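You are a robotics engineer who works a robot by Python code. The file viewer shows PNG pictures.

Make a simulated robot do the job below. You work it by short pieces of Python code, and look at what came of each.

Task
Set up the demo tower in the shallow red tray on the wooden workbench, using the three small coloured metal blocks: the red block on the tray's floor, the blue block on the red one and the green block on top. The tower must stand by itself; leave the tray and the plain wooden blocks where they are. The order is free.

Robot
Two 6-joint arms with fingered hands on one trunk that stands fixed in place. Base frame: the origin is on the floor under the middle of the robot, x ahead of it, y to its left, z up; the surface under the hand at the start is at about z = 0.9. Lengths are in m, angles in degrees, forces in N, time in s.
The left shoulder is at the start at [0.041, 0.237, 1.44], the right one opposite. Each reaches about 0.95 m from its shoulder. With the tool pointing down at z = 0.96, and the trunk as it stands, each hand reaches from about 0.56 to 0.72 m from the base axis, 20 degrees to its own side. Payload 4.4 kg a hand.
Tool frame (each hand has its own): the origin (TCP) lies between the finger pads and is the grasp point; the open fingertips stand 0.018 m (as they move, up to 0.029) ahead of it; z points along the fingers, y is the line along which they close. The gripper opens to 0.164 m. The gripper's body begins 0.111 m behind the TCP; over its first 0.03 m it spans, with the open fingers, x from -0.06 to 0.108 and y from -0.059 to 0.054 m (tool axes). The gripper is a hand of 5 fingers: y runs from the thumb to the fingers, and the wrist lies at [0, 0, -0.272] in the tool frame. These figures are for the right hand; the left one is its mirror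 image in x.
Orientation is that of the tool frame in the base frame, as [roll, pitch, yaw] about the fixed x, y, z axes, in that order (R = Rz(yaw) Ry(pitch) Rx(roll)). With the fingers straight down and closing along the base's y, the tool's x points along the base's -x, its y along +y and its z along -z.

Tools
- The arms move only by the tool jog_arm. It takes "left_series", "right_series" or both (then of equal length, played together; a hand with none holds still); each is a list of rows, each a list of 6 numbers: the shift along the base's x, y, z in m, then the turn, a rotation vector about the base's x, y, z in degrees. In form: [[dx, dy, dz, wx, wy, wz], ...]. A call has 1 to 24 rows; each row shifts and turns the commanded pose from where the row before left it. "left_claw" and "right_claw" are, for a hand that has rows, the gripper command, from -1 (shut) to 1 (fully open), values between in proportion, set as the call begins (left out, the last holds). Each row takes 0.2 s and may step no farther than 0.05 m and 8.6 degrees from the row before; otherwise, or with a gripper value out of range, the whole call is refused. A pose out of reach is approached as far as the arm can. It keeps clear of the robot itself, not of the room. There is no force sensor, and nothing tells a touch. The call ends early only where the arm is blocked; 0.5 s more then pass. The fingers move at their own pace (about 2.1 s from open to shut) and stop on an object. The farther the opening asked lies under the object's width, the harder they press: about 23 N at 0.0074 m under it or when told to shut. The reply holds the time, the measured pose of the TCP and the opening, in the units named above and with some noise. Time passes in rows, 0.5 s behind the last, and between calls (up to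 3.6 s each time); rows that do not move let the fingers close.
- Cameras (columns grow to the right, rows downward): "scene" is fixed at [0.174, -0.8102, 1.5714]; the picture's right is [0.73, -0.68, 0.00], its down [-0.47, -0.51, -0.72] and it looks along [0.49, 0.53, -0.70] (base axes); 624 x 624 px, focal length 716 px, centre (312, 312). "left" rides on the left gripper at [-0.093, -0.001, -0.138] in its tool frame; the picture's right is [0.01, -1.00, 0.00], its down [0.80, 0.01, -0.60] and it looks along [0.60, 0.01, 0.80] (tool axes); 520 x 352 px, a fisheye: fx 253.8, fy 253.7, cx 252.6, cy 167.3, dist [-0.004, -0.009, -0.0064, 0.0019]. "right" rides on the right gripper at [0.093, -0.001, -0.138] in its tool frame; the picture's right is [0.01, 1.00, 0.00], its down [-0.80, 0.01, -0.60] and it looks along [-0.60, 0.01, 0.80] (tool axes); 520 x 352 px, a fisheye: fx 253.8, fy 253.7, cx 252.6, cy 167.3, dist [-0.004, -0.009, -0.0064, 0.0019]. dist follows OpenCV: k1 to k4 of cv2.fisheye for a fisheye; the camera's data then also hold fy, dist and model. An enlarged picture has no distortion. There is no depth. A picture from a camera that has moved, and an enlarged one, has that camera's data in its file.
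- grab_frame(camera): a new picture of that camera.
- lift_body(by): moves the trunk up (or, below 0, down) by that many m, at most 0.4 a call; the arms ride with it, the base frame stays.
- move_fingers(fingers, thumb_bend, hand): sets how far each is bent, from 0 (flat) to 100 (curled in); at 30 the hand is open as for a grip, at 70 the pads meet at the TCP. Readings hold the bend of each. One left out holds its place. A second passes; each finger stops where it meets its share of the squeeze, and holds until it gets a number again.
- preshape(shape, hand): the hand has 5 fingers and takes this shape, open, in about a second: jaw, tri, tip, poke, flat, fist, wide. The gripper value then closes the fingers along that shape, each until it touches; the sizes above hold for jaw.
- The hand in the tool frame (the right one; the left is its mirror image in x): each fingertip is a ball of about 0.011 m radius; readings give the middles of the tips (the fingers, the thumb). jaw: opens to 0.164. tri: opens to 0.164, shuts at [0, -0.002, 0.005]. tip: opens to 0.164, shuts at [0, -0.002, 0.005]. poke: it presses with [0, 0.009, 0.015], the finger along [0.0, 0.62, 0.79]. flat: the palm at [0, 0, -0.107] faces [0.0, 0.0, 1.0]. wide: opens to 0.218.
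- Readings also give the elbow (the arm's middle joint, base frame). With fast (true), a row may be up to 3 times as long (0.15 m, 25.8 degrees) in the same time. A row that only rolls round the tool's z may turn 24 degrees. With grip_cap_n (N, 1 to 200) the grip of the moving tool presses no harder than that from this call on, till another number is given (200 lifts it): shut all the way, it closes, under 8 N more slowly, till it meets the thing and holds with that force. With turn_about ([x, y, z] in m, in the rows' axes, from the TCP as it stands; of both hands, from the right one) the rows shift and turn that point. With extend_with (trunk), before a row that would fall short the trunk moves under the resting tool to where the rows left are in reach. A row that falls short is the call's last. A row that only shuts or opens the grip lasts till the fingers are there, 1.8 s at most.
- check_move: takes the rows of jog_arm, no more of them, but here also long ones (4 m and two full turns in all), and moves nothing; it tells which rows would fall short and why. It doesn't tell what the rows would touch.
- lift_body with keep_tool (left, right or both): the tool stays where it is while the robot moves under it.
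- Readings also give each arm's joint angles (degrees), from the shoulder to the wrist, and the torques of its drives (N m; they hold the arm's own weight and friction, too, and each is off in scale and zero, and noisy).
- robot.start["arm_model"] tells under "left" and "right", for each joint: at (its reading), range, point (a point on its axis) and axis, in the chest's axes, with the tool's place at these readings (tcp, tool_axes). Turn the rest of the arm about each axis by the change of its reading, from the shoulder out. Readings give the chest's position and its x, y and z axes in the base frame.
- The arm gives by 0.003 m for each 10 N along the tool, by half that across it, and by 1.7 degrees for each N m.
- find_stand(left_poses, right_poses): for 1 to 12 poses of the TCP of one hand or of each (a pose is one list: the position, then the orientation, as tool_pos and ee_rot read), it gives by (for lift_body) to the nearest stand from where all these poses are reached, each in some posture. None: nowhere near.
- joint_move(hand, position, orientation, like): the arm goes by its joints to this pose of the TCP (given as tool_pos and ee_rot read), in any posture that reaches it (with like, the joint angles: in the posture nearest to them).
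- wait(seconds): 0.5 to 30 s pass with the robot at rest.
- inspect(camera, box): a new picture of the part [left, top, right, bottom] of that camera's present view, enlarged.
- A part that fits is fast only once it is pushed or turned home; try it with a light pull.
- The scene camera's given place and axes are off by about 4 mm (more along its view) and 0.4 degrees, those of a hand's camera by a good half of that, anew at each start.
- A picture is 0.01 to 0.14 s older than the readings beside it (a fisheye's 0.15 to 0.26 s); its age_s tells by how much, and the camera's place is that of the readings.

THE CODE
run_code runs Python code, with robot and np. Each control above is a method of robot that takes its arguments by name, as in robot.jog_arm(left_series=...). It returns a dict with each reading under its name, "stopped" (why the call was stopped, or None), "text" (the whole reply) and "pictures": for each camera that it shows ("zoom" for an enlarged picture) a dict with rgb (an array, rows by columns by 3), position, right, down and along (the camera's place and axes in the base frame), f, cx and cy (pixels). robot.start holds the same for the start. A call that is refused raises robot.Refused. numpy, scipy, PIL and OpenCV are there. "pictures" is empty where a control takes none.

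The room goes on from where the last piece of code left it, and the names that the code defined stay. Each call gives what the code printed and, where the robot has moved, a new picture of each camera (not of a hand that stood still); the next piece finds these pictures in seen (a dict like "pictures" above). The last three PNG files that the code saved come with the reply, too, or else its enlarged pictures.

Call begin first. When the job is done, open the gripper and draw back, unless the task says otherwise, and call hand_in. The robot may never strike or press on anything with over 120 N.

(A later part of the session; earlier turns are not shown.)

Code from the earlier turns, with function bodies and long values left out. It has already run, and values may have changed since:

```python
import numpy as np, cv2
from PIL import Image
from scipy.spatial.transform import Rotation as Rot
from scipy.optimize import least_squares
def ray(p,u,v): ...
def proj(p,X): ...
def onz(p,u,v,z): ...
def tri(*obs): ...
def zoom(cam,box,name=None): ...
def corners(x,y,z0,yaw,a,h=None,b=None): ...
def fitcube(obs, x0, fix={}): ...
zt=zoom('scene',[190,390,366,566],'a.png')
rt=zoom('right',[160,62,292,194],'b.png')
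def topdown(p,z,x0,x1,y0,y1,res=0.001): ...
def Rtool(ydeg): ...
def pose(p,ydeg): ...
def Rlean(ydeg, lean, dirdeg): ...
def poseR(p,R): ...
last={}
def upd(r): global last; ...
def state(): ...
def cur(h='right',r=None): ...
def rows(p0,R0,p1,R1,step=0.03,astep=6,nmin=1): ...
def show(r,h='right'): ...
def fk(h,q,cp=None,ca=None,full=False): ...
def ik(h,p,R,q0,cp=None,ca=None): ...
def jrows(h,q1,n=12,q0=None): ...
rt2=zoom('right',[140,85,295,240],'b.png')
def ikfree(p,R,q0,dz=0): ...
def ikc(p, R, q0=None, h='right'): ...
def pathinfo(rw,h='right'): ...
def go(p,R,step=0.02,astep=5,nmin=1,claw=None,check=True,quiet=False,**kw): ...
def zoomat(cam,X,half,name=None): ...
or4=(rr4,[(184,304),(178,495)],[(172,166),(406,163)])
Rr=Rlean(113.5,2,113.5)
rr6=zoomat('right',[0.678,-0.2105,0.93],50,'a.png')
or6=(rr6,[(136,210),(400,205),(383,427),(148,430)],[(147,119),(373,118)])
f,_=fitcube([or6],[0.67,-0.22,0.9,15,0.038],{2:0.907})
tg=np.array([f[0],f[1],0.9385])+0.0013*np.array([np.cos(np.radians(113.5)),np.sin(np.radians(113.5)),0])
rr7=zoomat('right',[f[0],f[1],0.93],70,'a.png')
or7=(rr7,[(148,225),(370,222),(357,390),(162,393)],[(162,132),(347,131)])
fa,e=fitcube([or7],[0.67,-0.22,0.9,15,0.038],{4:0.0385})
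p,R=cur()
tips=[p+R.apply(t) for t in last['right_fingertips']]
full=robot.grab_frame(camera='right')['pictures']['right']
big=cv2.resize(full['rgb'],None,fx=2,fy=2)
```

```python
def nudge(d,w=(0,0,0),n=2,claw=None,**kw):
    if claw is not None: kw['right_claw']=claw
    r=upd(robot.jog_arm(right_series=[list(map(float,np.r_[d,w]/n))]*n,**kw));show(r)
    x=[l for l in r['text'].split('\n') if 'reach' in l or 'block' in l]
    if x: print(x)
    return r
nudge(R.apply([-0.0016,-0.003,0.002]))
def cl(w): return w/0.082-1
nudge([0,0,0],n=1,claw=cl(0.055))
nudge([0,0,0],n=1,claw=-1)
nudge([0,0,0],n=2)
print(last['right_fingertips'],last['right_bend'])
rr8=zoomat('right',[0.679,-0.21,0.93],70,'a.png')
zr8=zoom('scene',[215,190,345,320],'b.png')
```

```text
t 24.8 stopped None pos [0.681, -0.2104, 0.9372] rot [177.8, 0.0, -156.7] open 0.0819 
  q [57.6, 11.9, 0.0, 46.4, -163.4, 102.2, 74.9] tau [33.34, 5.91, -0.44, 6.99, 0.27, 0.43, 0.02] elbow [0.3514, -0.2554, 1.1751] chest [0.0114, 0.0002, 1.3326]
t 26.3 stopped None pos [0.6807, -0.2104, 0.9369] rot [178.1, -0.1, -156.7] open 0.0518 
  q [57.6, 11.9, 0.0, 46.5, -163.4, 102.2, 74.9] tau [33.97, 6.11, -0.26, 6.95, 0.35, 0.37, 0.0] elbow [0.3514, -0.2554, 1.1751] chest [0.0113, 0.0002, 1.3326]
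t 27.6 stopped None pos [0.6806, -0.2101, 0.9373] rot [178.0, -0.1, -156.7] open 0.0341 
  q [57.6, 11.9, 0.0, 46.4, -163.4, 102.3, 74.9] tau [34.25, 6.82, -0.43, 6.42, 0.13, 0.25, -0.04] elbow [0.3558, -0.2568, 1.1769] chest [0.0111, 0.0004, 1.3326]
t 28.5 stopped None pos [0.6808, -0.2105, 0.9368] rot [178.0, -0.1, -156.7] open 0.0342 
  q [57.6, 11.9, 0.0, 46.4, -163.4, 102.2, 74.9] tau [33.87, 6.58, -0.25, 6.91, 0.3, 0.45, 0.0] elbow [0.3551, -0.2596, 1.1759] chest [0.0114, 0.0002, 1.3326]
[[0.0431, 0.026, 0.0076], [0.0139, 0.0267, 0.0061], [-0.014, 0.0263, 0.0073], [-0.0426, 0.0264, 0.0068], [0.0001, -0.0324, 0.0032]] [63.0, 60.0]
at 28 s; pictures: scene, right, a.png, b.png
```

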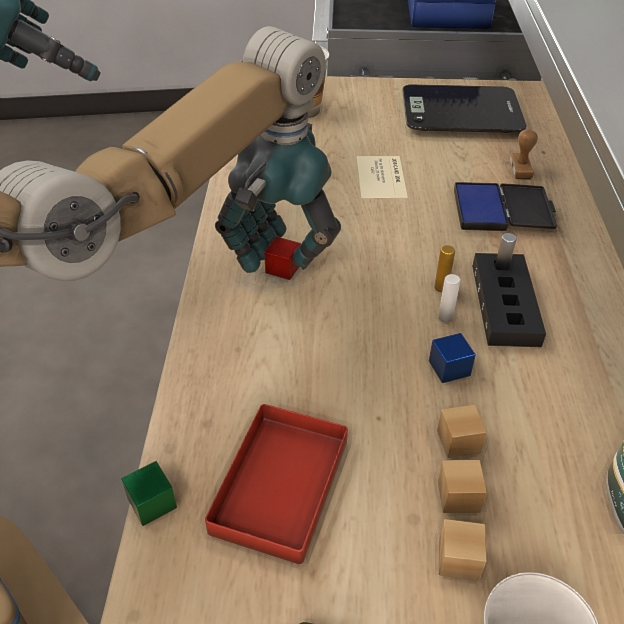

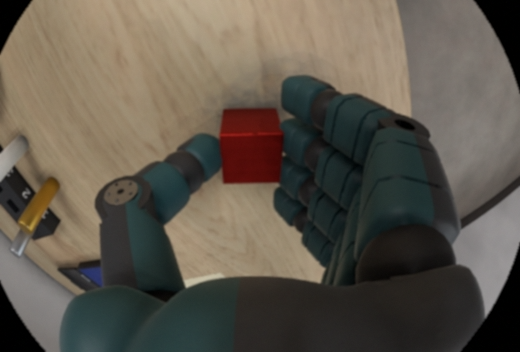

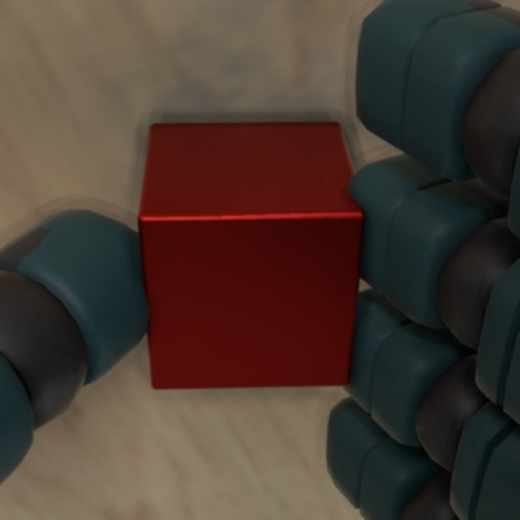

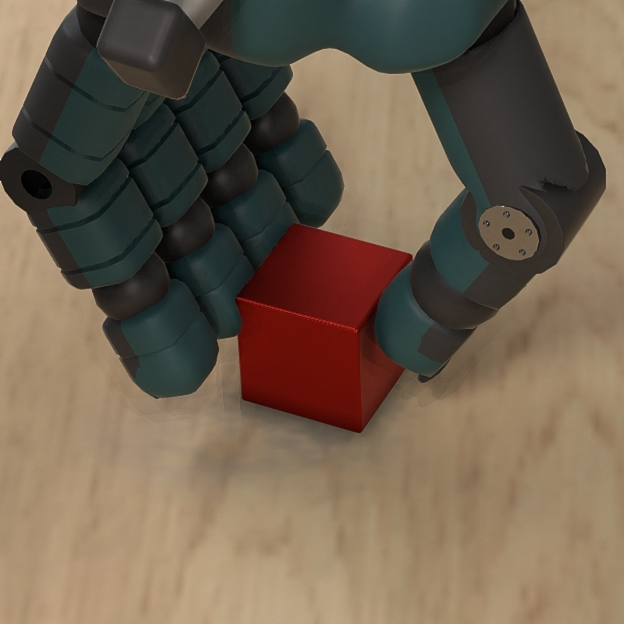

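```python
grip_red=cur()
nudge([0,0,0.05],n=6)
nudge([0,0,0],n=2)
rr9=zoom('right',[182,76,322,216],'a.png')
print(rr8['f'],rr8['cx'],rr8['cy'],rr9['f'],rr9['cx'],rr9['cy'])
zr9=zoom('scene',[215,170,345,300],'b.png')
```

```text
t 30.3 stopped None pos [0.6794, -0.2103, 0.9871] rot [178.0, -0.1, -156.7] open 0.0342 
  q [59.3, 13.4, 0.0, 51.6, -161.9, 109.0, 76.2] tau [34.97, 6.75, -0.51, 7.19, 0.42, 0.37, -0.05] elbow [0.358, -0.2614, 1.1861] chest [0.0116, 0.0001, 1.3326]
t 30.8 stopped None pos [0.6796, -0.2105, 0.9868] rot [178.0, -0.1, -156.7] open 0.0342 
  q [59.3, 13.4, 0.0, 51.4, -161.9, 108.9, 76.2] tau [35.8, 5.98, -0.41, 6.87, 0.3, 0.37, -0.03] elbow [0.3606, -0.2633, 1.1846] chest [0.0116, 0.0001, 1.3326]
879.4 254.3 330.7 876.3 262.1 341.9
at 31 s; pictures: scene, right, a.png, b.png
```

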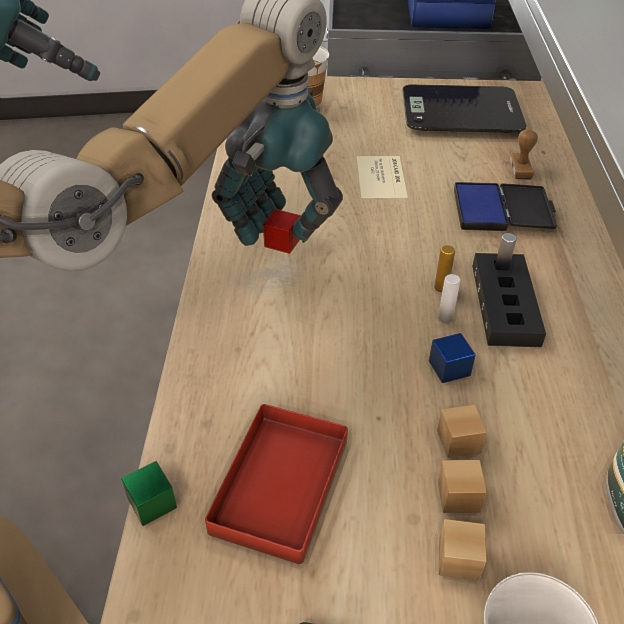

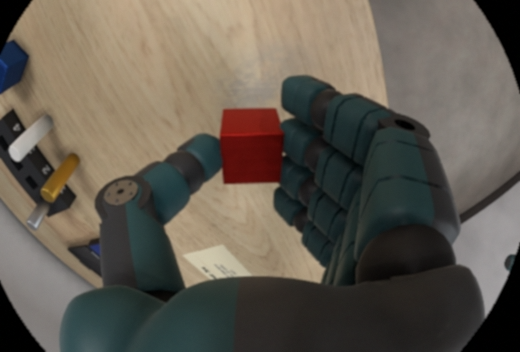

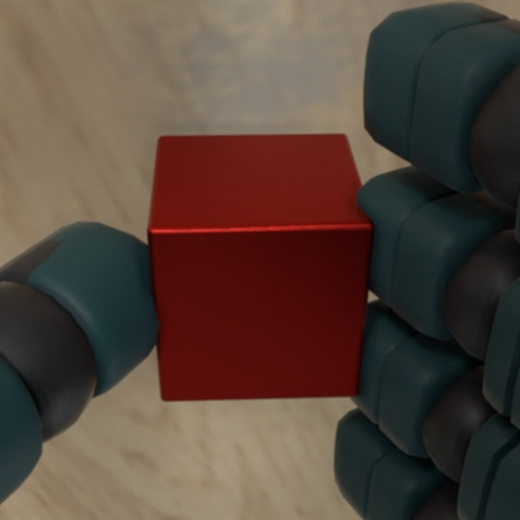

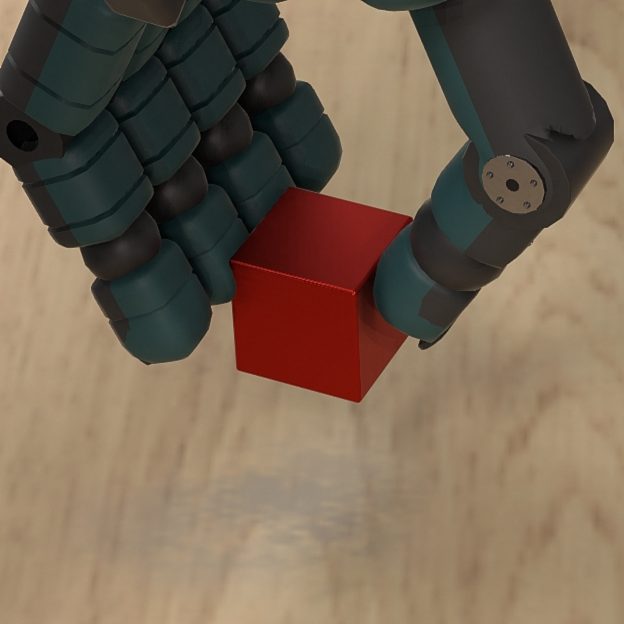

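```python
A=0.0385
CU=corners(0,0,-A/2,0,A)
def fit6(obs,c0,R0,a=A):
    CUa=corners(0,0,-a/2,0,a)
    def res(q):
        C=(Rot.from_rotvec(q[3:])*R0).apply(CUa)+q[:3];r=[]
        for p,top,bot in obs:
            for pts,idx in ((top,range(4)),(bot,range(4,8))):
                for uv in pts:
                    o,d=ray(p,*uv);M=np.eye(3)-np.outer(d,d)
                    r+=list(min([M@(C[i]-o) for i in idx],key=np.linalg.norm))
        return np.array(r)*1000
    s=least_squares(res,np.r_[c0,0,0,0])
    return s.x[:3],Rot.from_rotvec(s.x[3:])*R0,np.sqrt(2*s.cost/(len(s.fun)/3))
p,R=cur()
c,Rb,e=fit6([(rr9,[(148,230),(372,227),(358,397),(160,401)],[(158,135),(346,134)])],p+R.apply([0,0,0.012]),Rot.from_euler('z',23.5,degrees=True))
print(c,Rb.as_euler('xyz',degrees=True),e,R.inv().apply(c-p))
red_in=R.inv().apply(c-p)
Rt=Rlean(118.5,2,118.5)
q1,e=ikc([0.44,-0.478,1.0],Rt,[14,52,0,99,-125,108,73]);print(q1,e)
rw,_,_=jrows('right',q1,20);pathinfo(rw);print(np.abs(rw).max(0))
print(robot.check_move(right_series=rw)['text'])
```

```text
[ 0.6791 -0.2132  0.975 ] [-0.6094  0.4053 23.5548] 0.19708897093416994 [ 0.0015 -0.0027  0.0117]
[  16.3   60.2    0.   100.6 -113.8  110.5   77.1] 0.0
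[ 0.676 -0.232  0.983] lean 2.9 | [ 0.672 -0.253  0.98 ] lean 3.8 | [ 0.666 -0.273  0.978] lean 4.7 | [ 0.659 -0.293  0.976] lean 5.4 | [ 0.651 -0.313  0.975] lean 6.0 | [ 0.643 -0.331  0.974] lean 6.5 | [ 0.633 -0.349  0.974] lean 6.9 | [ 0.622 -0.366  0.974] lean 7.2 | [ 0.611 -0.382  0.975] lean 7.3 | [ 0.598 -0.397  0.976] lean 7.3 | [ 0.585 -0.411  0.978] lean 7.2 | [ 0.571 -0.424  0.98 ] lean 7.0 | [ 0.557 -0.435  0.982] lean 6.6 | [ 0.542 -0.445  0.984] lean 6.2 | [ 0.526 -0.453  0.987] lean 5.6 | [ 0.51  -0.461  0.989] lean 4.9 | [ 0.493 -0.467  0.992] lean 4.1 | [ 0.476 -0.472  0.995] lean 3.2 | [ 0.458 -0.475  0.997] lean 2.5 | [ 0.44  -0.478  1.   ] lean 2.3 | 
[0.0182 0.0211 0.0035 1.0892 1.1874 1.5568]
every row is in reach
right fingertips at the last pose, as now bent (base frame): [[0.39, -0.476, 0.994], [0.415, -0.461, 0.994], [0.439, -0.448, 0.994], [0.465, -0.435, 0.994], [0.456, -0.507, 0.996]]
at 31 s; pictures: scene
```

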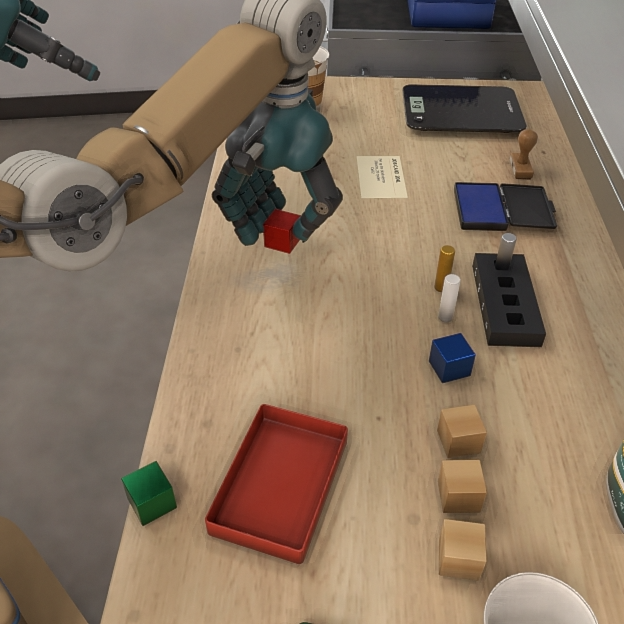

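```python
r=upd(robot.jog_arm(right_series=rw));show(r)
nudge([0,0,0],n=1)
rt3=zoom('right',[150,10,360,220],'a.png')
```

```text
t 36.0 stopped None pos [0.4413, -0.4778, 1.0017] rot [177.5, -0.2, -151.3] open 0.0342 
  q [17.3, 59.3, 0.0, 100.6, -114.5, 111.6, 77.3] tau [18.54, 14.35, -0.25, 2.88, 0.22, 0.48, -0.07] elbow [0.1328, -0.5401, 1.1753] chest [0.0091, -0.0025, 1.332]
t 36.2 stopped None pos [0.4415, -0.4778, 1.0017] rot [177.5, -0.2, -151.3] open 0.0342 
  q [17.3, 59.3, 0.0, 100.6, -114.5, 111.6, 77.3] tau [17.85, 14.75, -0.32, 3.58, 0.38, 0.31, 0.02] elbow [0.1328, -0.5401, 1.1753] chest [0.0093, -0.0024, 1.332]
at 36 s; pictures: scene, right, a.png
```

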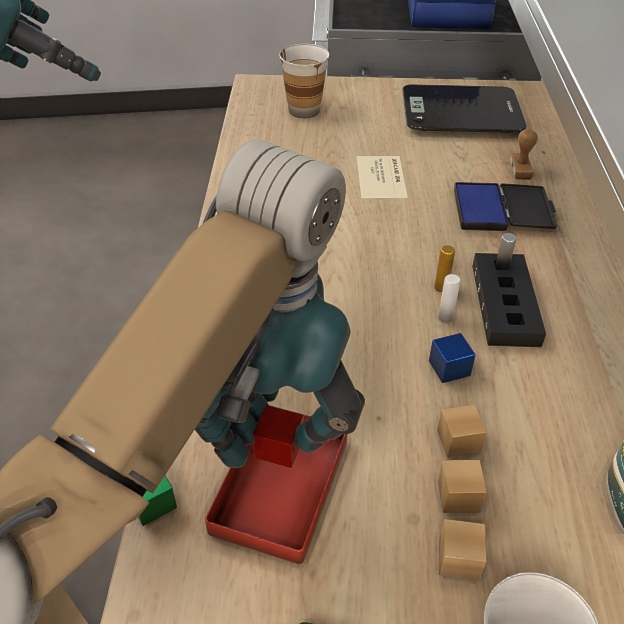

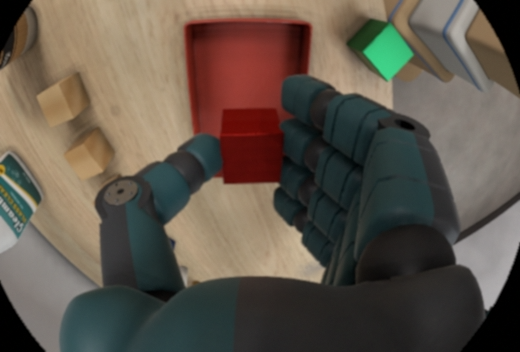

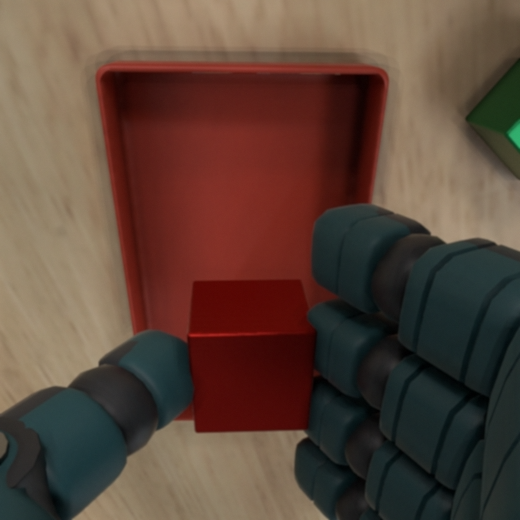

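```python
ut=np.array([np.cos(np.radians(28.5)),np.sin(np.radians(28.5)),0]);vt=np.array([-ut[1],ut[0],0])
p,R=cur()
for z in (0.930,0.934,0.938):
    print(z)
    for n,uv in (('Lout near',(97,85)),('Lout far',(133,332)),('Lin near',(104,85)),('Rout near',(388,88)),('Rout far',(374,203)),('Rin near',(382,88)),('near out L',(120,64)),('near out R',(365,67)),('far out',(183,420))):
        X=onz(rt3,*uv,z)-p;print('  ',n,round(X@ut*1000,1),round(X@vt*1000,1))
print('corners',tri((rt3,95,66),(zt,401,574)),tri((rt3,391,69),(zt,52,462)),tri((rt3,95,66),(rt2,34,206)),tri((rt3,391,69),(rt2,284,73)))
```

```text
0.93
   Lout near -77.0 -52.4
   Lout far 22.0 -52.1
   Lin near -77.1 -49.9
   Rout near -77.4 51.8
   Rout far -37.2 53.1
   Rin near -77.4 49.6
   near out L -83.3 -43.4
   near out R -83.6 42.4
   far out 75.6 -32.3
0.934
   Lout near -77.4 -51.5
   Lout far 19.8 -51.2
   Lin near -77.4 -49.1
   Rout near -77.7 50.7
   Rout far -38.3 52.0
   Rin near -77.7 48.5
   near out L -83.6 -42.7
   near out R -83.8 41.5
   far out 72.4 -31.8
0.938
   Lout near -77.7 -50.6
   Lout far 17.5 -50.4
   Lin near -77.7 -48.3
   Rout near -78.1 49.6
   Rout far -39.4 50.9
   Rin near -78.0 47.5
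   near out L -83.8 -42.0
   near out R -84.1 40.6
   far out 69.1 -31.3
corners (array([ 0.3927, -0.5621,  0.9351]), [0.0002809659380212356, 0.00028096593802118085]) (array([ 0.3438, -0.4731,  0.9363]), [0.0006634448272621106, 0.0006634448272621799]) (array([ 0.3939, -0.5624,  0.9309]), [0.0005800922840589853, 0.0005800922840589391]) (array([ 0.3442, -0.473 ,  0.9348]), [0.00023235665835043617, 0.00023235665835059607])
at 36 s; pictures: none, as the robot has not moved
```

```python
d=-0.004*ut+0.003*vt
nudge(d+[0,0,-0.02],w=[0.3,0.15,0],n=4)
nudge([0,0,-0.03],n=6)
rt4=zoom('right',[150,30,360,240],'a.png')
zt4=zoom('scene',[190,390,366,566],'b.png')
```

```text
t 37.3 stopped None pos [0.435, -0.4779, 0.9814] rot [177.4, -0.3, -151.4] open 0.0347 
  q [15.0, 58.1, 0.0, 100.8, -116.2, 109.9, 76.4] tau [18.06, 14.48, -0.44, 3.58, 0.29, 0.3, -0.09] elbow [0.1257, -0.5367, 1.1629] chest [0.0091, -0.0024, 1.332]
t 38.8 stopped None pos [0.4345, -0.4786, 0.9508] rot [177.4, -0.3, -151.4] open 0.0347 
  q [13.5, 54.7, 0.0, 99.1, -120.4, 108.3, 74.0] tau [17.42, 13.65, -0.22, 4.41, 0.28, 0.33, -0.02] elbow [0.1187, -0.5248, 1.1434] chest [0.0091, -0.0024, 1.332]
at 39 s; pictures: scene, right, a.png, b.png
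```

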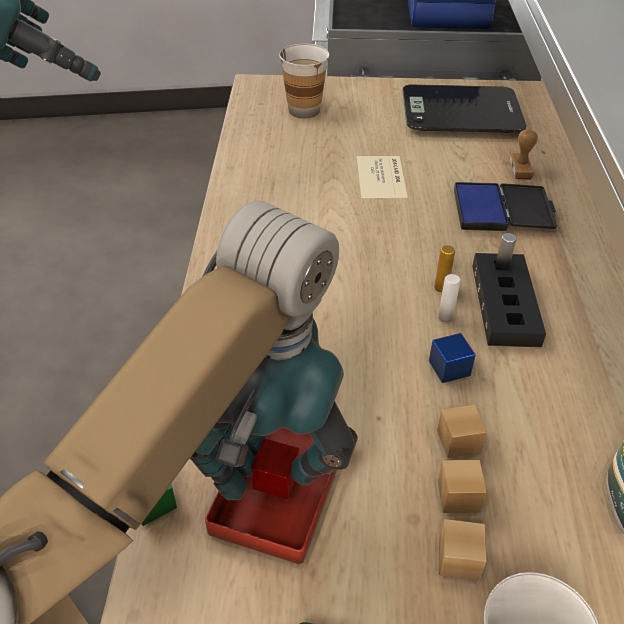

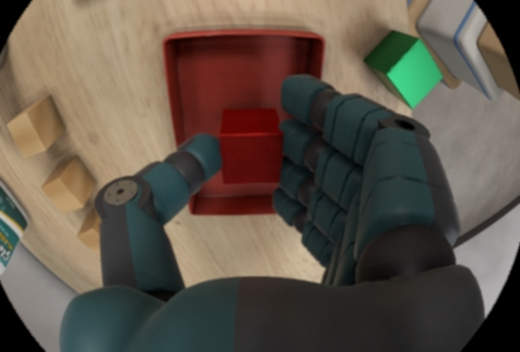

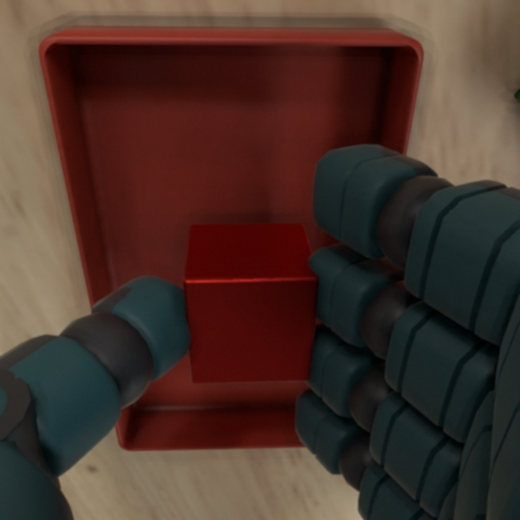

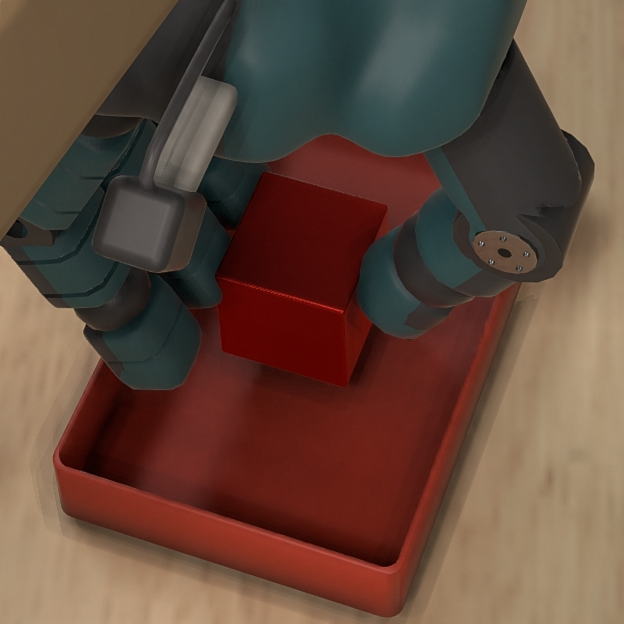

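```python
p,R=cur()
print('floor',tri((rt4,130,408),(rt2,288,423)),tri((rt4,130,408),(zt,540,180)),tri((rt4,130,408),(rt,277,453)))
print('rim',tri((rt4,118,451),(rt2,281,470)),tri((rt4,36,40),(rt3,95,66)),tri((rt4,427,43),(rt3,391,69)))
for z in (0.934,):
    for n,uv in (('Lout near',(40,60)),('Lout far',(115,425)),('Lin near',(48,60)),('Rout near',(424,62)),('Rin near',(416,62)),('near',(230,40)),('far out',(200,449))):
        X=onz(rt4,*uv,z)-p;print('  ',n,round(X@ut*1000,1),round(X@vt*1000,1))
for t in last['right_fingertips']:
    X=R.apply(t);print(round(X@ut*1000,1),round(X@vt*1000,1),round(p[2]+X[2],4))
for z in (0.906,0.909,0.912,0.915):
    X=onz(rt4,200,408,z)-p;print(z,X@ut)
c,Rb,e=fit6([(rt4,[(185,280),(319,278),(310,380),(193,382)],[(190,225),(304,224)])],p+R.apply([0,0,0.012]),Rot.from_euler('z',28.5,degrees=True))
print(c,Rb.as_euler('xyz',degrees=True),e,R.inv().apply(c-p))
```

```text
floor (array([ 0.5382, -0.4873,  0.8965]), [0.0003579447910461719, 0.0003579447910462279]) (array([ 0.5146, -0.4918,  0.923 ]), [0.001691441376386682, 0.0016914413763867088]) (array([ 0.5432, -0.4861,  0.8904]), [0.00015605550243555849, 0.00015605550243557513])
rim (array([ 0.5407, -0.4881,  0.9232]), [0.0004977595754720509, 0.0004977595754722934]) (array([ 0.3906, -0.5595,  0.9507]), [0.00017468734688431628, 0.00017468734688460947]) (array([ 0.3443, -0.4699,  0.9211]), [0.0014423927223237408, 0.001442392722323925])
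   Lout near -70.7 -55.2
   Lout far 61.0 -54.6
   Lin near -70.7 -53.2
   Rout near -71.0 45.4
   Rin near -71.0 43.3
   near -75.6 -6.1
   far out 76.3 -20.7
-43.2 25.6 0.945
-14.0 26.5 0.9453
14.4 26.1 0.9467
42.4 26.2 0.9451
-0.1 -32.2 0.9461
0.906 0.07861160424917542
0.909 0.07581522400717633
0.912 0.07301884376517721
0.915 0.07022246352317801
[ 0.4351 -0.4788  0.9378] [-0.0412  0.1029 28.8831] 0.30716725771452197 [-0.0005 -0.0011  0.013 ]
at 39 s; pictures: none, as the robot has not moved
```

```python
def avg(n=1):
    rs=[robot.wait(seconds=0.5) for _ in range(n)];upd(rs[-1])
    return np.mean([r['right_tool_pos'] for r in rs],0),np.mean([r['right_joint torques'] for r in rs],0)
nudge(-0.0015*vt+[0,0,-0.004],n=3)
log=[]
def stepdown(dz,box=[212,96,292,176]):
    upd(robot.jog_arm(right_series=[[0,0,-dz,0,0,0]]))
    a,t=avg(2)
    z=zoom('right',box);s=zoom('scene',[240,440,310,510])
    log.append((a,t,z,s));print(a,t.round(2),last['right_ee_rot'],last['right_opening'])
stepdown(0.0)
for i in range(3): stepdown(0.002)
Image.fromarray(np.vstack([np.hstack([cv2.resize(l[2]['rgb'],(390,390)) for l in log[-4:]]),np.hstack([cv2.resize(l[3]['rgb'],(390,390)) for l in log[-4:]])])).save('a.png')
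```

```text
t 39.7 stopped None pos [0.4357, -0.4792, 0.9475] rot [177.5, -0.2, -151.4] open 0.0347 
  q [13.3, 54.3, 0.0, 98.9, -120.9, 108.0, 73.7] tau [17.29, 13.78, -0.26, 4.25, 0.26, 0.36, -0.08] elbow [0.1187, -0.5239, 1.1427] chest [0.0091, -0.0024, 1.332]
[ 0.4356 -0.4792  0.9475] [18.   14.13 -0.39  4.26  0.3   0.41 -0.02] [177.4, -0.2, -151.3] 0.0347
[ 0.4357 -0.4783  0.9428] [17.77 14.14 -0.48  4.3   0.29  0.4  -0.03] [177.4, -0.2, -151.3] 0.0347
[ 0.4349 -0.4776  0.9423] [17.93 14.42 -0.38  4.4   0.34  0.39 -0.02] [177.4, -0.2, -151.5] 0.0347
[ 0.4351 -0.4776  0.9402] [16.1  13.66 -0.5   3.97  0.34  0.5  -0.02] [177.4, -0.1, -151.4] 0.0347
at 46 s; pictures: scene, right, a.png
```

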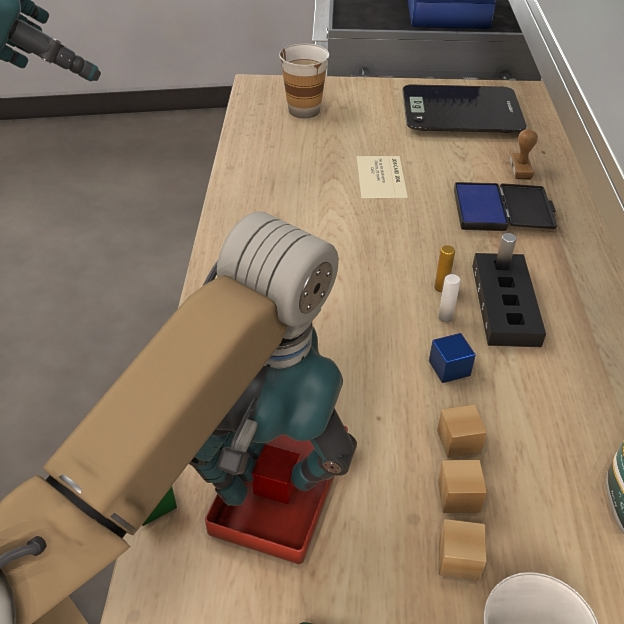

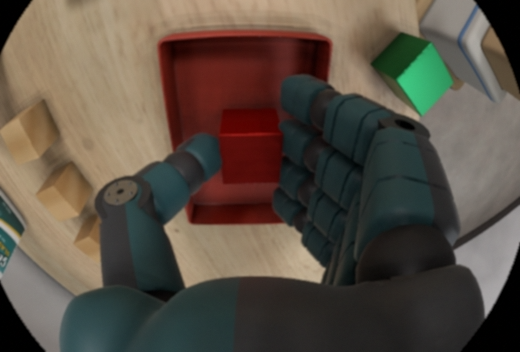

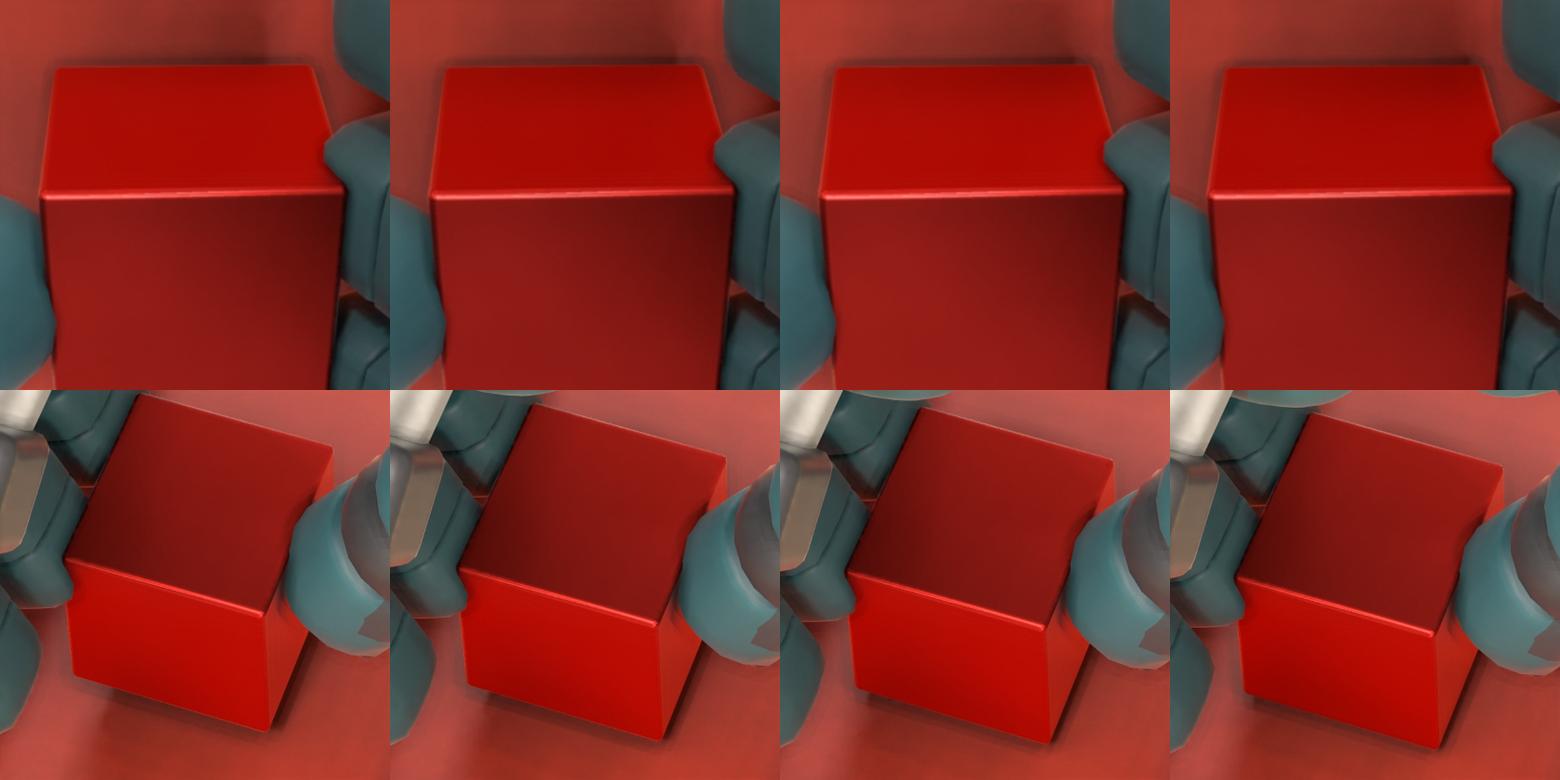

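```python
stepdown(0.0015)
def strip(n=3):
    Image.fromarray(np.vstack([np.hstack([cv2.resize(l[2]['rgb'],(450,450)) for l in log[-n:]]),np.hstack([cv2.resize(l[3]['rgb'],(450,450)) for l in log[-n:]])])).save('a.png')
strip()
```

```text
[ 0.4353 -0.4779  0.94  ] [14.77 12.68 -0.46  3.24  0.    0.42 -0.04] [177.4, -0.1, -151.3] 0.0347
at 47 s; pictures: scene, a.png
```

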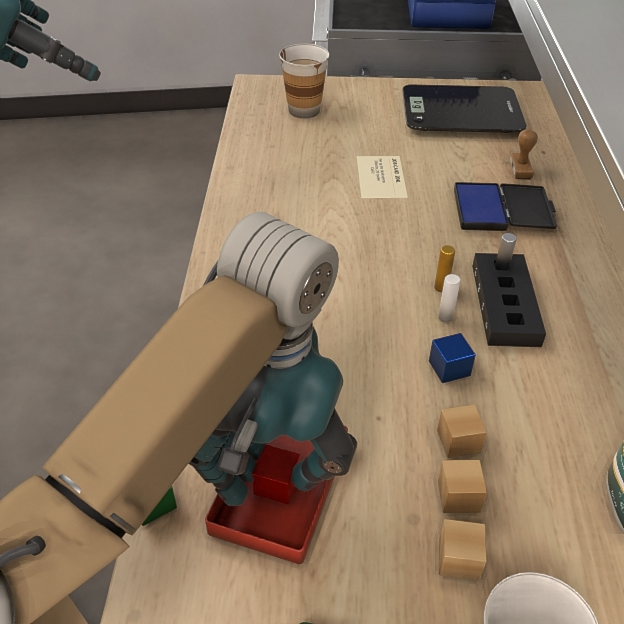

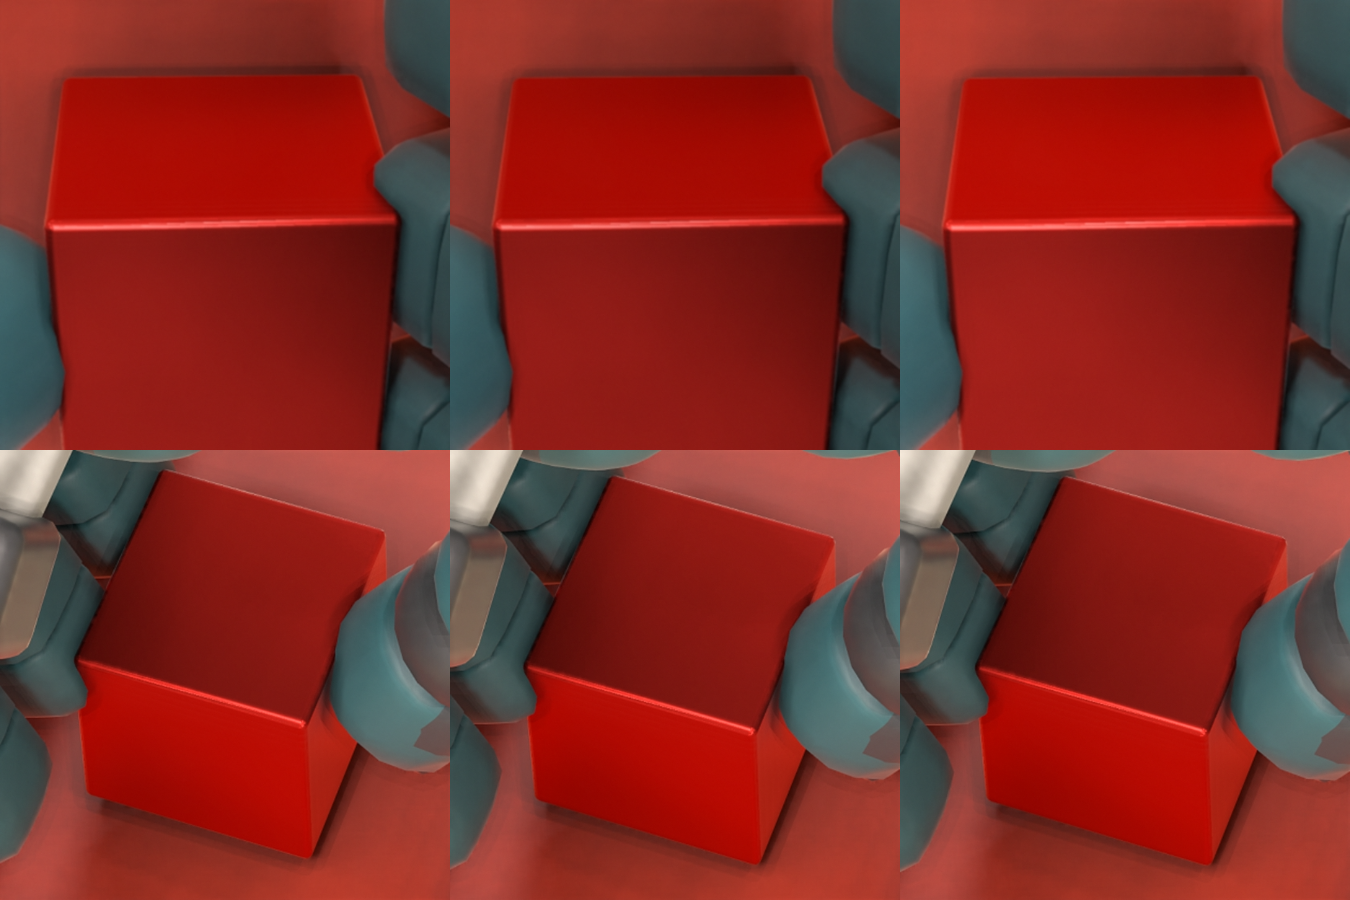

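```python
red_place=cur()
nudge([0,0,0.0015],n=1)
nudge([0,0,0],n=1,claw=cl(0.043))
nudge([0,0,0],n=2)
print(last['right_fingertips'])
rt5=zoom('right',[150,30,360,240],'a.png')
zt5=zoom('scene',[190,390,366,566],'b.png')
```

```text
t 47.8 stopped None pos [0.4351, -0.4794, 0.9413] rot [177.4, -0.1, -151.4] open 0.0347 
  q [13.0, 53.8, 0.0, 98.5, -121.7, 107.6, 73.1] tau [16.02, 12.8, -0.46, 4.24, 0.38, 0.46, -0.02] elbow [0.1185, -0.5229, 1.135] chest [0.0087, -0.0014, 1.3328]
t 48.8 stopped None pos [0.4356, -0.4784, 0.9404] rot [177.4, -0.1, -151.4] open 0.0415 
  q [13.0, 53.7, 0.0, 98.5, -121.8, 107.6, 73.1] tau [16.66, 13.24, -0.02, 4.15, 0.42, 0.38, 0.0] elbow [0.1185, -0.5229, 1.135] chest [0.0087, -0.0013, 1.3328]
t 49.2 stopped None pos [0.4356, -0.4784, 0.9404] rot [177.4, -0.3, -151.4] open 0.0436 
  q [13.0, 53.7, 0.0, 98.5, -121.7, 107.6, 73.1] tau [16.82, 13.5, -0.53, 3.7, 0.3, 0.39, 0.02] elbow [0.1185, -0.5229, 1.135] chest [0.0087, -0.0013, 1.3328]
[[0.0438, 0.0322, 0.0072], [0.0136, 0.0317, 0.007], [-0.0142, 0.0319, 0.0072], [-0.0423, 0.0316, 0.007], [0.0004, -0.0371, 0.0029]]
at 49 s; pictures: scene, right, a.png, b.png
```

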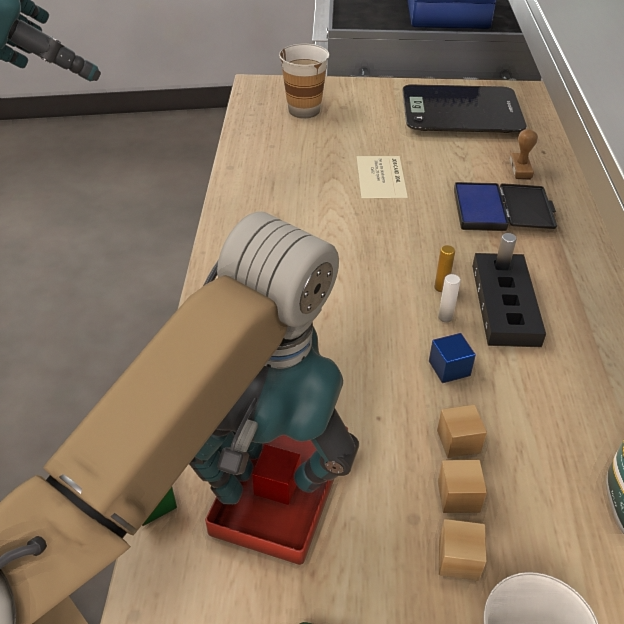

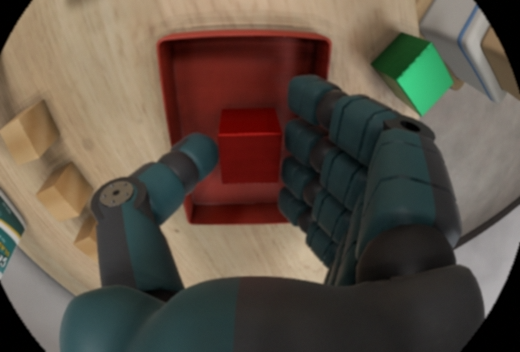

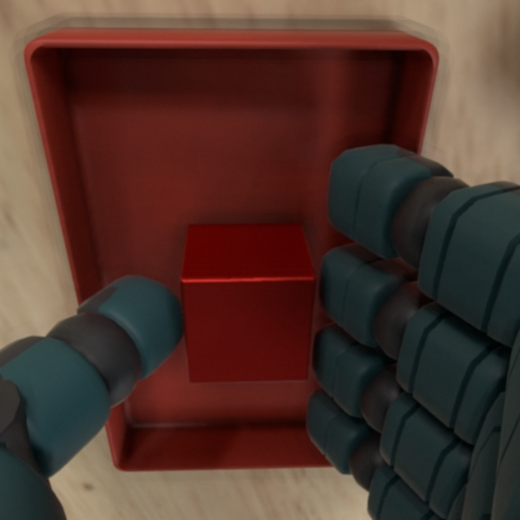

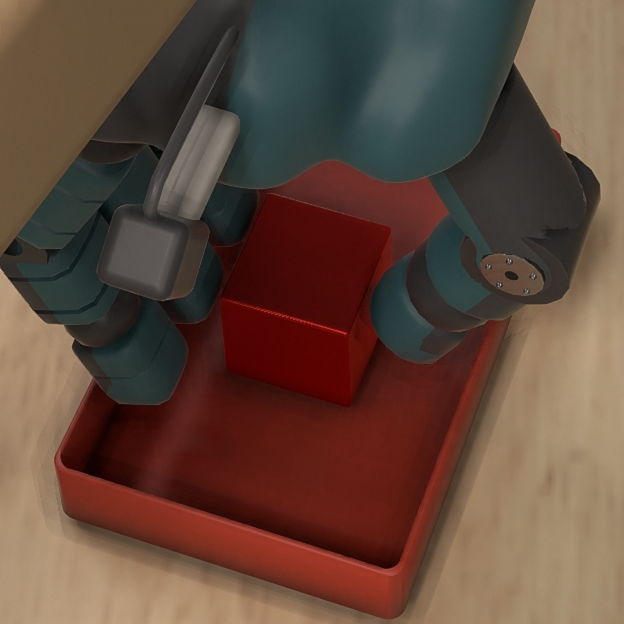

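```python
nudge([0,0,0.03],n=6)
nudge([0,0,0.04],n=3,claw=cl(0.066))
nudge([0,0,0],n=1)
rr10=zoomat('right',[0.435,-0.479,0.93],44,'a.png')
zr10=zoom('scene',[225,425,329,529],'b.png')
```

```text
t 50.9 stopped None pos [0.437, -0.4787, 0.9706] rot [177.5, -0.3, -151.4] open 0.0428 
  q [14.6, 56.9, 0.0, 100.0, -117.7, 109.4, 75.4] tau [17.61, 14.36, -0.31, 3.58, 0.39, 0.41, -0.09] elbow [0.1253, -0.5318, 1.1578] chest [0.0087, -0.0013, 1.3328]
t 51.9 stopped None pos [0.4349, -0.4784, 1.0099] rot [177.5, -0.3, -151.3] open 0.0644 
  q [16.9, 61.0, 0.0, 101.7, -112.4, 111.5, 78.4] tau [17.8, 13.71, -0.42, 2.65, 0.31, 0.44, -0.07] elbow [0.1305, -0.5461, 1.1789] chest [0.0086, -0.0013, 1.3328]
t 52.1 stopped None pos [0.4364, -0.4781, 1.0104] rot [177.5, -0.3, -151.4] open 0.0645 
  q [16.9, 61.0, 0.0, 101.6, -112.4, 111.5, 78.3] tau [18.05, 13.71, -0.3, 3.0, 0.33, 0.46, 0.0] elbow [0.1302, -0.5458, 1.1804] chest [0.0088, -0.0015, 1.3328]
at 52 s; pictures: scene, right, a.png, b.png
```

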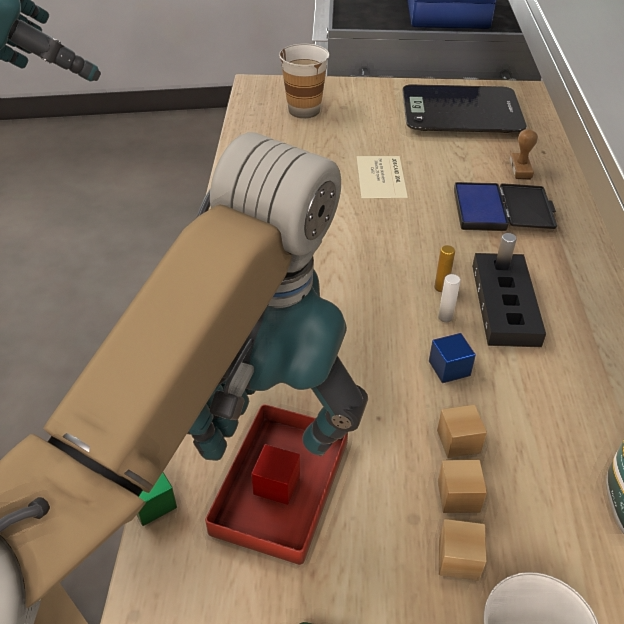

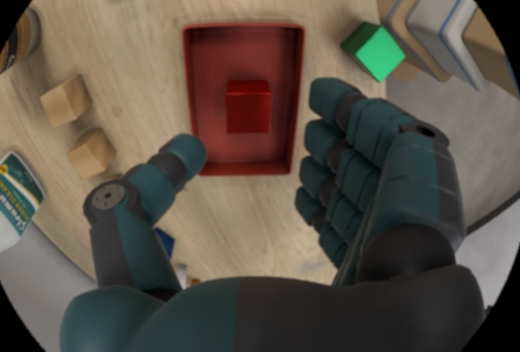

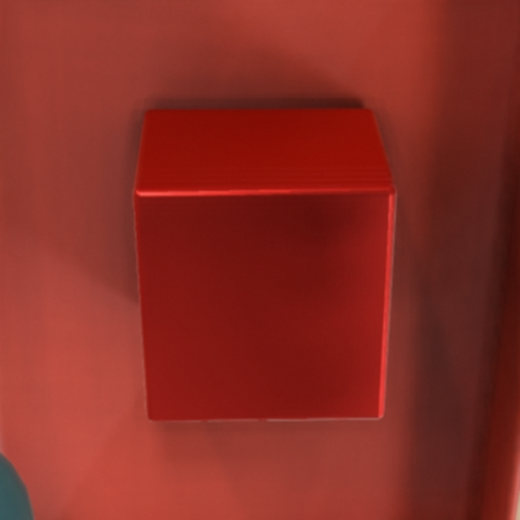

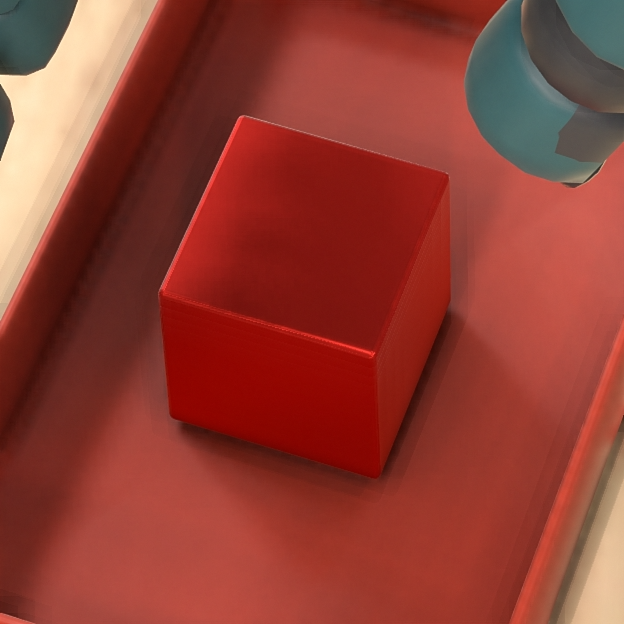

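```python
o10=(rr10,[(134,192),(397,189),(384,419),(147,421)],[(145,110),(372,109)])
s10=(zr10,[(242,114),(450,174),(375,357),(159,292)],[(170,417),(380,479),(451,311)])
print('hand',fitcube([o10],[0.435,-0.479,0.91,15,0.038],{4:0.0385}),fitcube([o10],[0.435,-0.479,0.91,15,0.038],{2:0.909}))
print('scene',fitcube([s10],[0.435,-0.479,0.91,15,0.038],{4:0.0385}),fitcube([s10],[0.435,-0.479,0.91,15,0.038],{2:0.909}))
print('both',fitcube([o10,s10],[0.435,-0.479,0.91,15,0.038]))
ub=np.array([np.cos(np.radians(-24.2)),np.sin(np.radians(-24.2)),0]);vb=np.array([-ub[1],ub[0],0])
B=np.array([0.706,-0.4935,0.0])
for lean in (10,12,14):
    Rb_=Rlean(245.8,lean,-24.2)
    qh,e=ikc(B+[0,0,1.03],Rb_,[60,33,0,35,-150,90,-75]);qg,e2=ikc(B+[0,0,0.936],Rb_,qh);print(lean,qh,e,qg,e2)
    rw,_,_=jrows('right',qh,20)
    rw2=rw+[[0,0,-0.094/4,0,0,0]]*4
    print(robot.check_move(right_series=rw2)['text'].split('\n')[0])
pathinfo(rw);print(np.abs(rw).max(0))
```

```text
hand (array([ 0.4326, -0.4799,  0.9109, 28.7297,  0.0385]), np.float64(0.1626914244026801)) (array([ 0.4332, -0.4795,  0.909 , 28.7298,  0.0388]), np.float64(0.16396852177951005))
scene (array([ 0.4316, -0.478 ,  0.9115, 28.0316,  0.0385]), np.float64(0.7839902294375638)) (array([ 0.4326, -0.4767,  0.909 , 28.03  ,  0.0386]), np.float64(0.7866913478424206))
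both (array([ 0.4297, -0.4813,  0.918 , 28.3639,  0.0377]), np.float64(0.8954944714670676))
10 [  60.3   37.1    0.    39.2 -154.9   95.   -77.8] 0.0 [  58.    33.6    0.    29.  -156.2   82.3  -80. ] 0.0
every row is in reach
12 [  57.5   37.3    0.    44.7 -154.4   95.3  -76.2] 0.0 [  54.2   33.7    0.    36.3 -155.9   83.4  -78. ] 0.0
every row is in reach
14 [  55.    37.5    0.    49.3 -154.    95.2  -74.8] 0.0 [  51.2   33.8    0.    41.9 -155.8   83.8  -76.4] 0.0
every row is in reach
[ 0.455 -0.483  1.012] lean 2.1 | [ 0.473 -0.488  1.013] lean 2.7 | [ 0.491 -0.493  1.014] lean 3.9 | [ 0.508 -0.497  1.015] lean 5.1 | [ 0.524 -0.501  1.017] lean 6.2 | [ 0.54  -0.505  1.018] lean 7.3 | [ 0.556 -0.508  1.019] lean 8.3 | [ 0.57 -0.51  1.02] lean 9.2 | [ 0.584 -0.512  1.021] lean 10.0 | [ 0.598 -0.514  1.022] lean 10.7 | [ 0.611 -0.515  1.022] lean 11.3 | [ 0.624 -0.515  1.023] lean 11.9 | [ 0.636 -0.514  1.024] lean 12.3 | [ 0.647 -0.513  1.024] lean 12.7 | [ 0.658 -0.512  1.025] lean 13.1 | [ 0.669 -0.509  1.026] lean 13.4 | [ 0.679 -0.506  1.027] lean 13.6 | [ 0.688 -0.503  1.028] lean 13.8 | [ 0.697 -0.498  1.029] lean 14.0 | [ 0.706 -0.494  1.03 ] lean 14.3 | 
[0.0188 0.0051 0.0013 2.3293 1.9424 7.0133]
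at 52 s; pictures: scene
```

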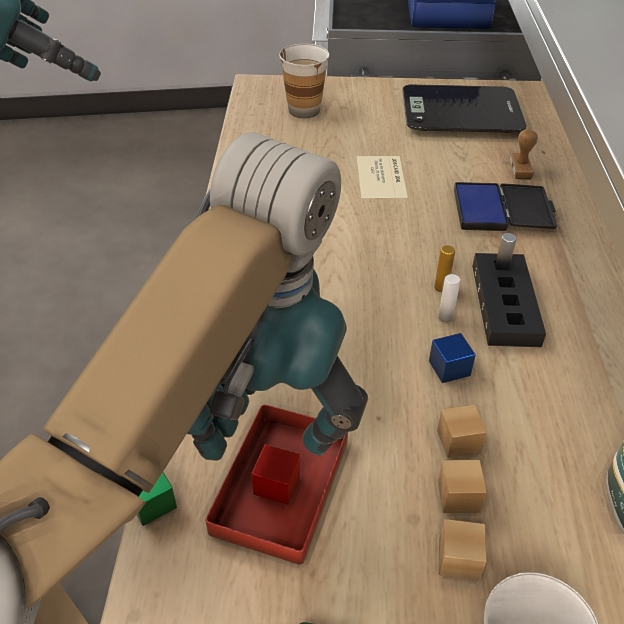

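```python
def Rl2(ydeg,lean):
    d=np.array([np.cos(np.radians(ydeg+90)),np.sin(np.radians(ydeg+90)),0])
    return Rot.from_rotvec(np.cross([0,0,-1],d)*np.radians(lean))*Rlean(ydeg,2,ydeg)
Rb_=Rl2(245.8,12)
qh,e=ikc(B+[0,0,1.03],Rb_,[60,33,0,35,-150,90,-75]);print(qh,e,ikc(B+[0,0,0.936],Rb_,qh))
rw,_,_=jrows('right',qh,24)
c=robot.check_move(right_series=rw)['text'];print(c)
if 'every row' in c:
    r=upd(robot.jog_arm(right_series=rw));show(r)
    nudge([0,0,0],n=1)
    rb3=zoomat('right',B+[0,0,0.93],44,'a.png')
```

```text
[  58.    36.4    0.    44.3 -157.    95.7  -75.9] 0.0 (array([  54.8,   32.9,    0. ,   35.8, -158.5,   83.7,  -77.2]), 0.0)
every row is in reach
right fingertips at the last pose, as now bent (base frame): [[0.726, -0.552, 1.033], [0.701, -0.541, 1.027], [0.676, -0.53, 1.021], [0.65, -0.518, 1.015], [0.725, -0.453, 1.024]]
t 57.5 stopped None pos [0.7053, -0.4941, 1.0286] rot [177.3, -11.6, -24.0] open 0.0646 
  q [57.8, 36.4, 0.0, 45.1, -157.6, 96.3, -75.9] tau [32.53, 11.75, -0.32, 6.68, -0.13, -0.09, -0.02] elbow [0.3379, -0.3936, 1.2314] chest [0.0112, -0.0004, 1.3332]
t 57.7 stopped None pos [0.7053, -0.4943, 1.0284] rot [177.4, -11.6, -24.1] open 0.0646 
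  q [57.8, 36.4, 0.0, 45.0, -157.5, 96.2, -75.8] tau [33.37, 11.51, -0.45, 6.52, -0.2, -0.09, -0.02] elbow [0.3379, -0.3936, 1.2314] chest [0.0111, -0.0005, 1.3332]
at 58 s; pictures: scene, right, a.png
```

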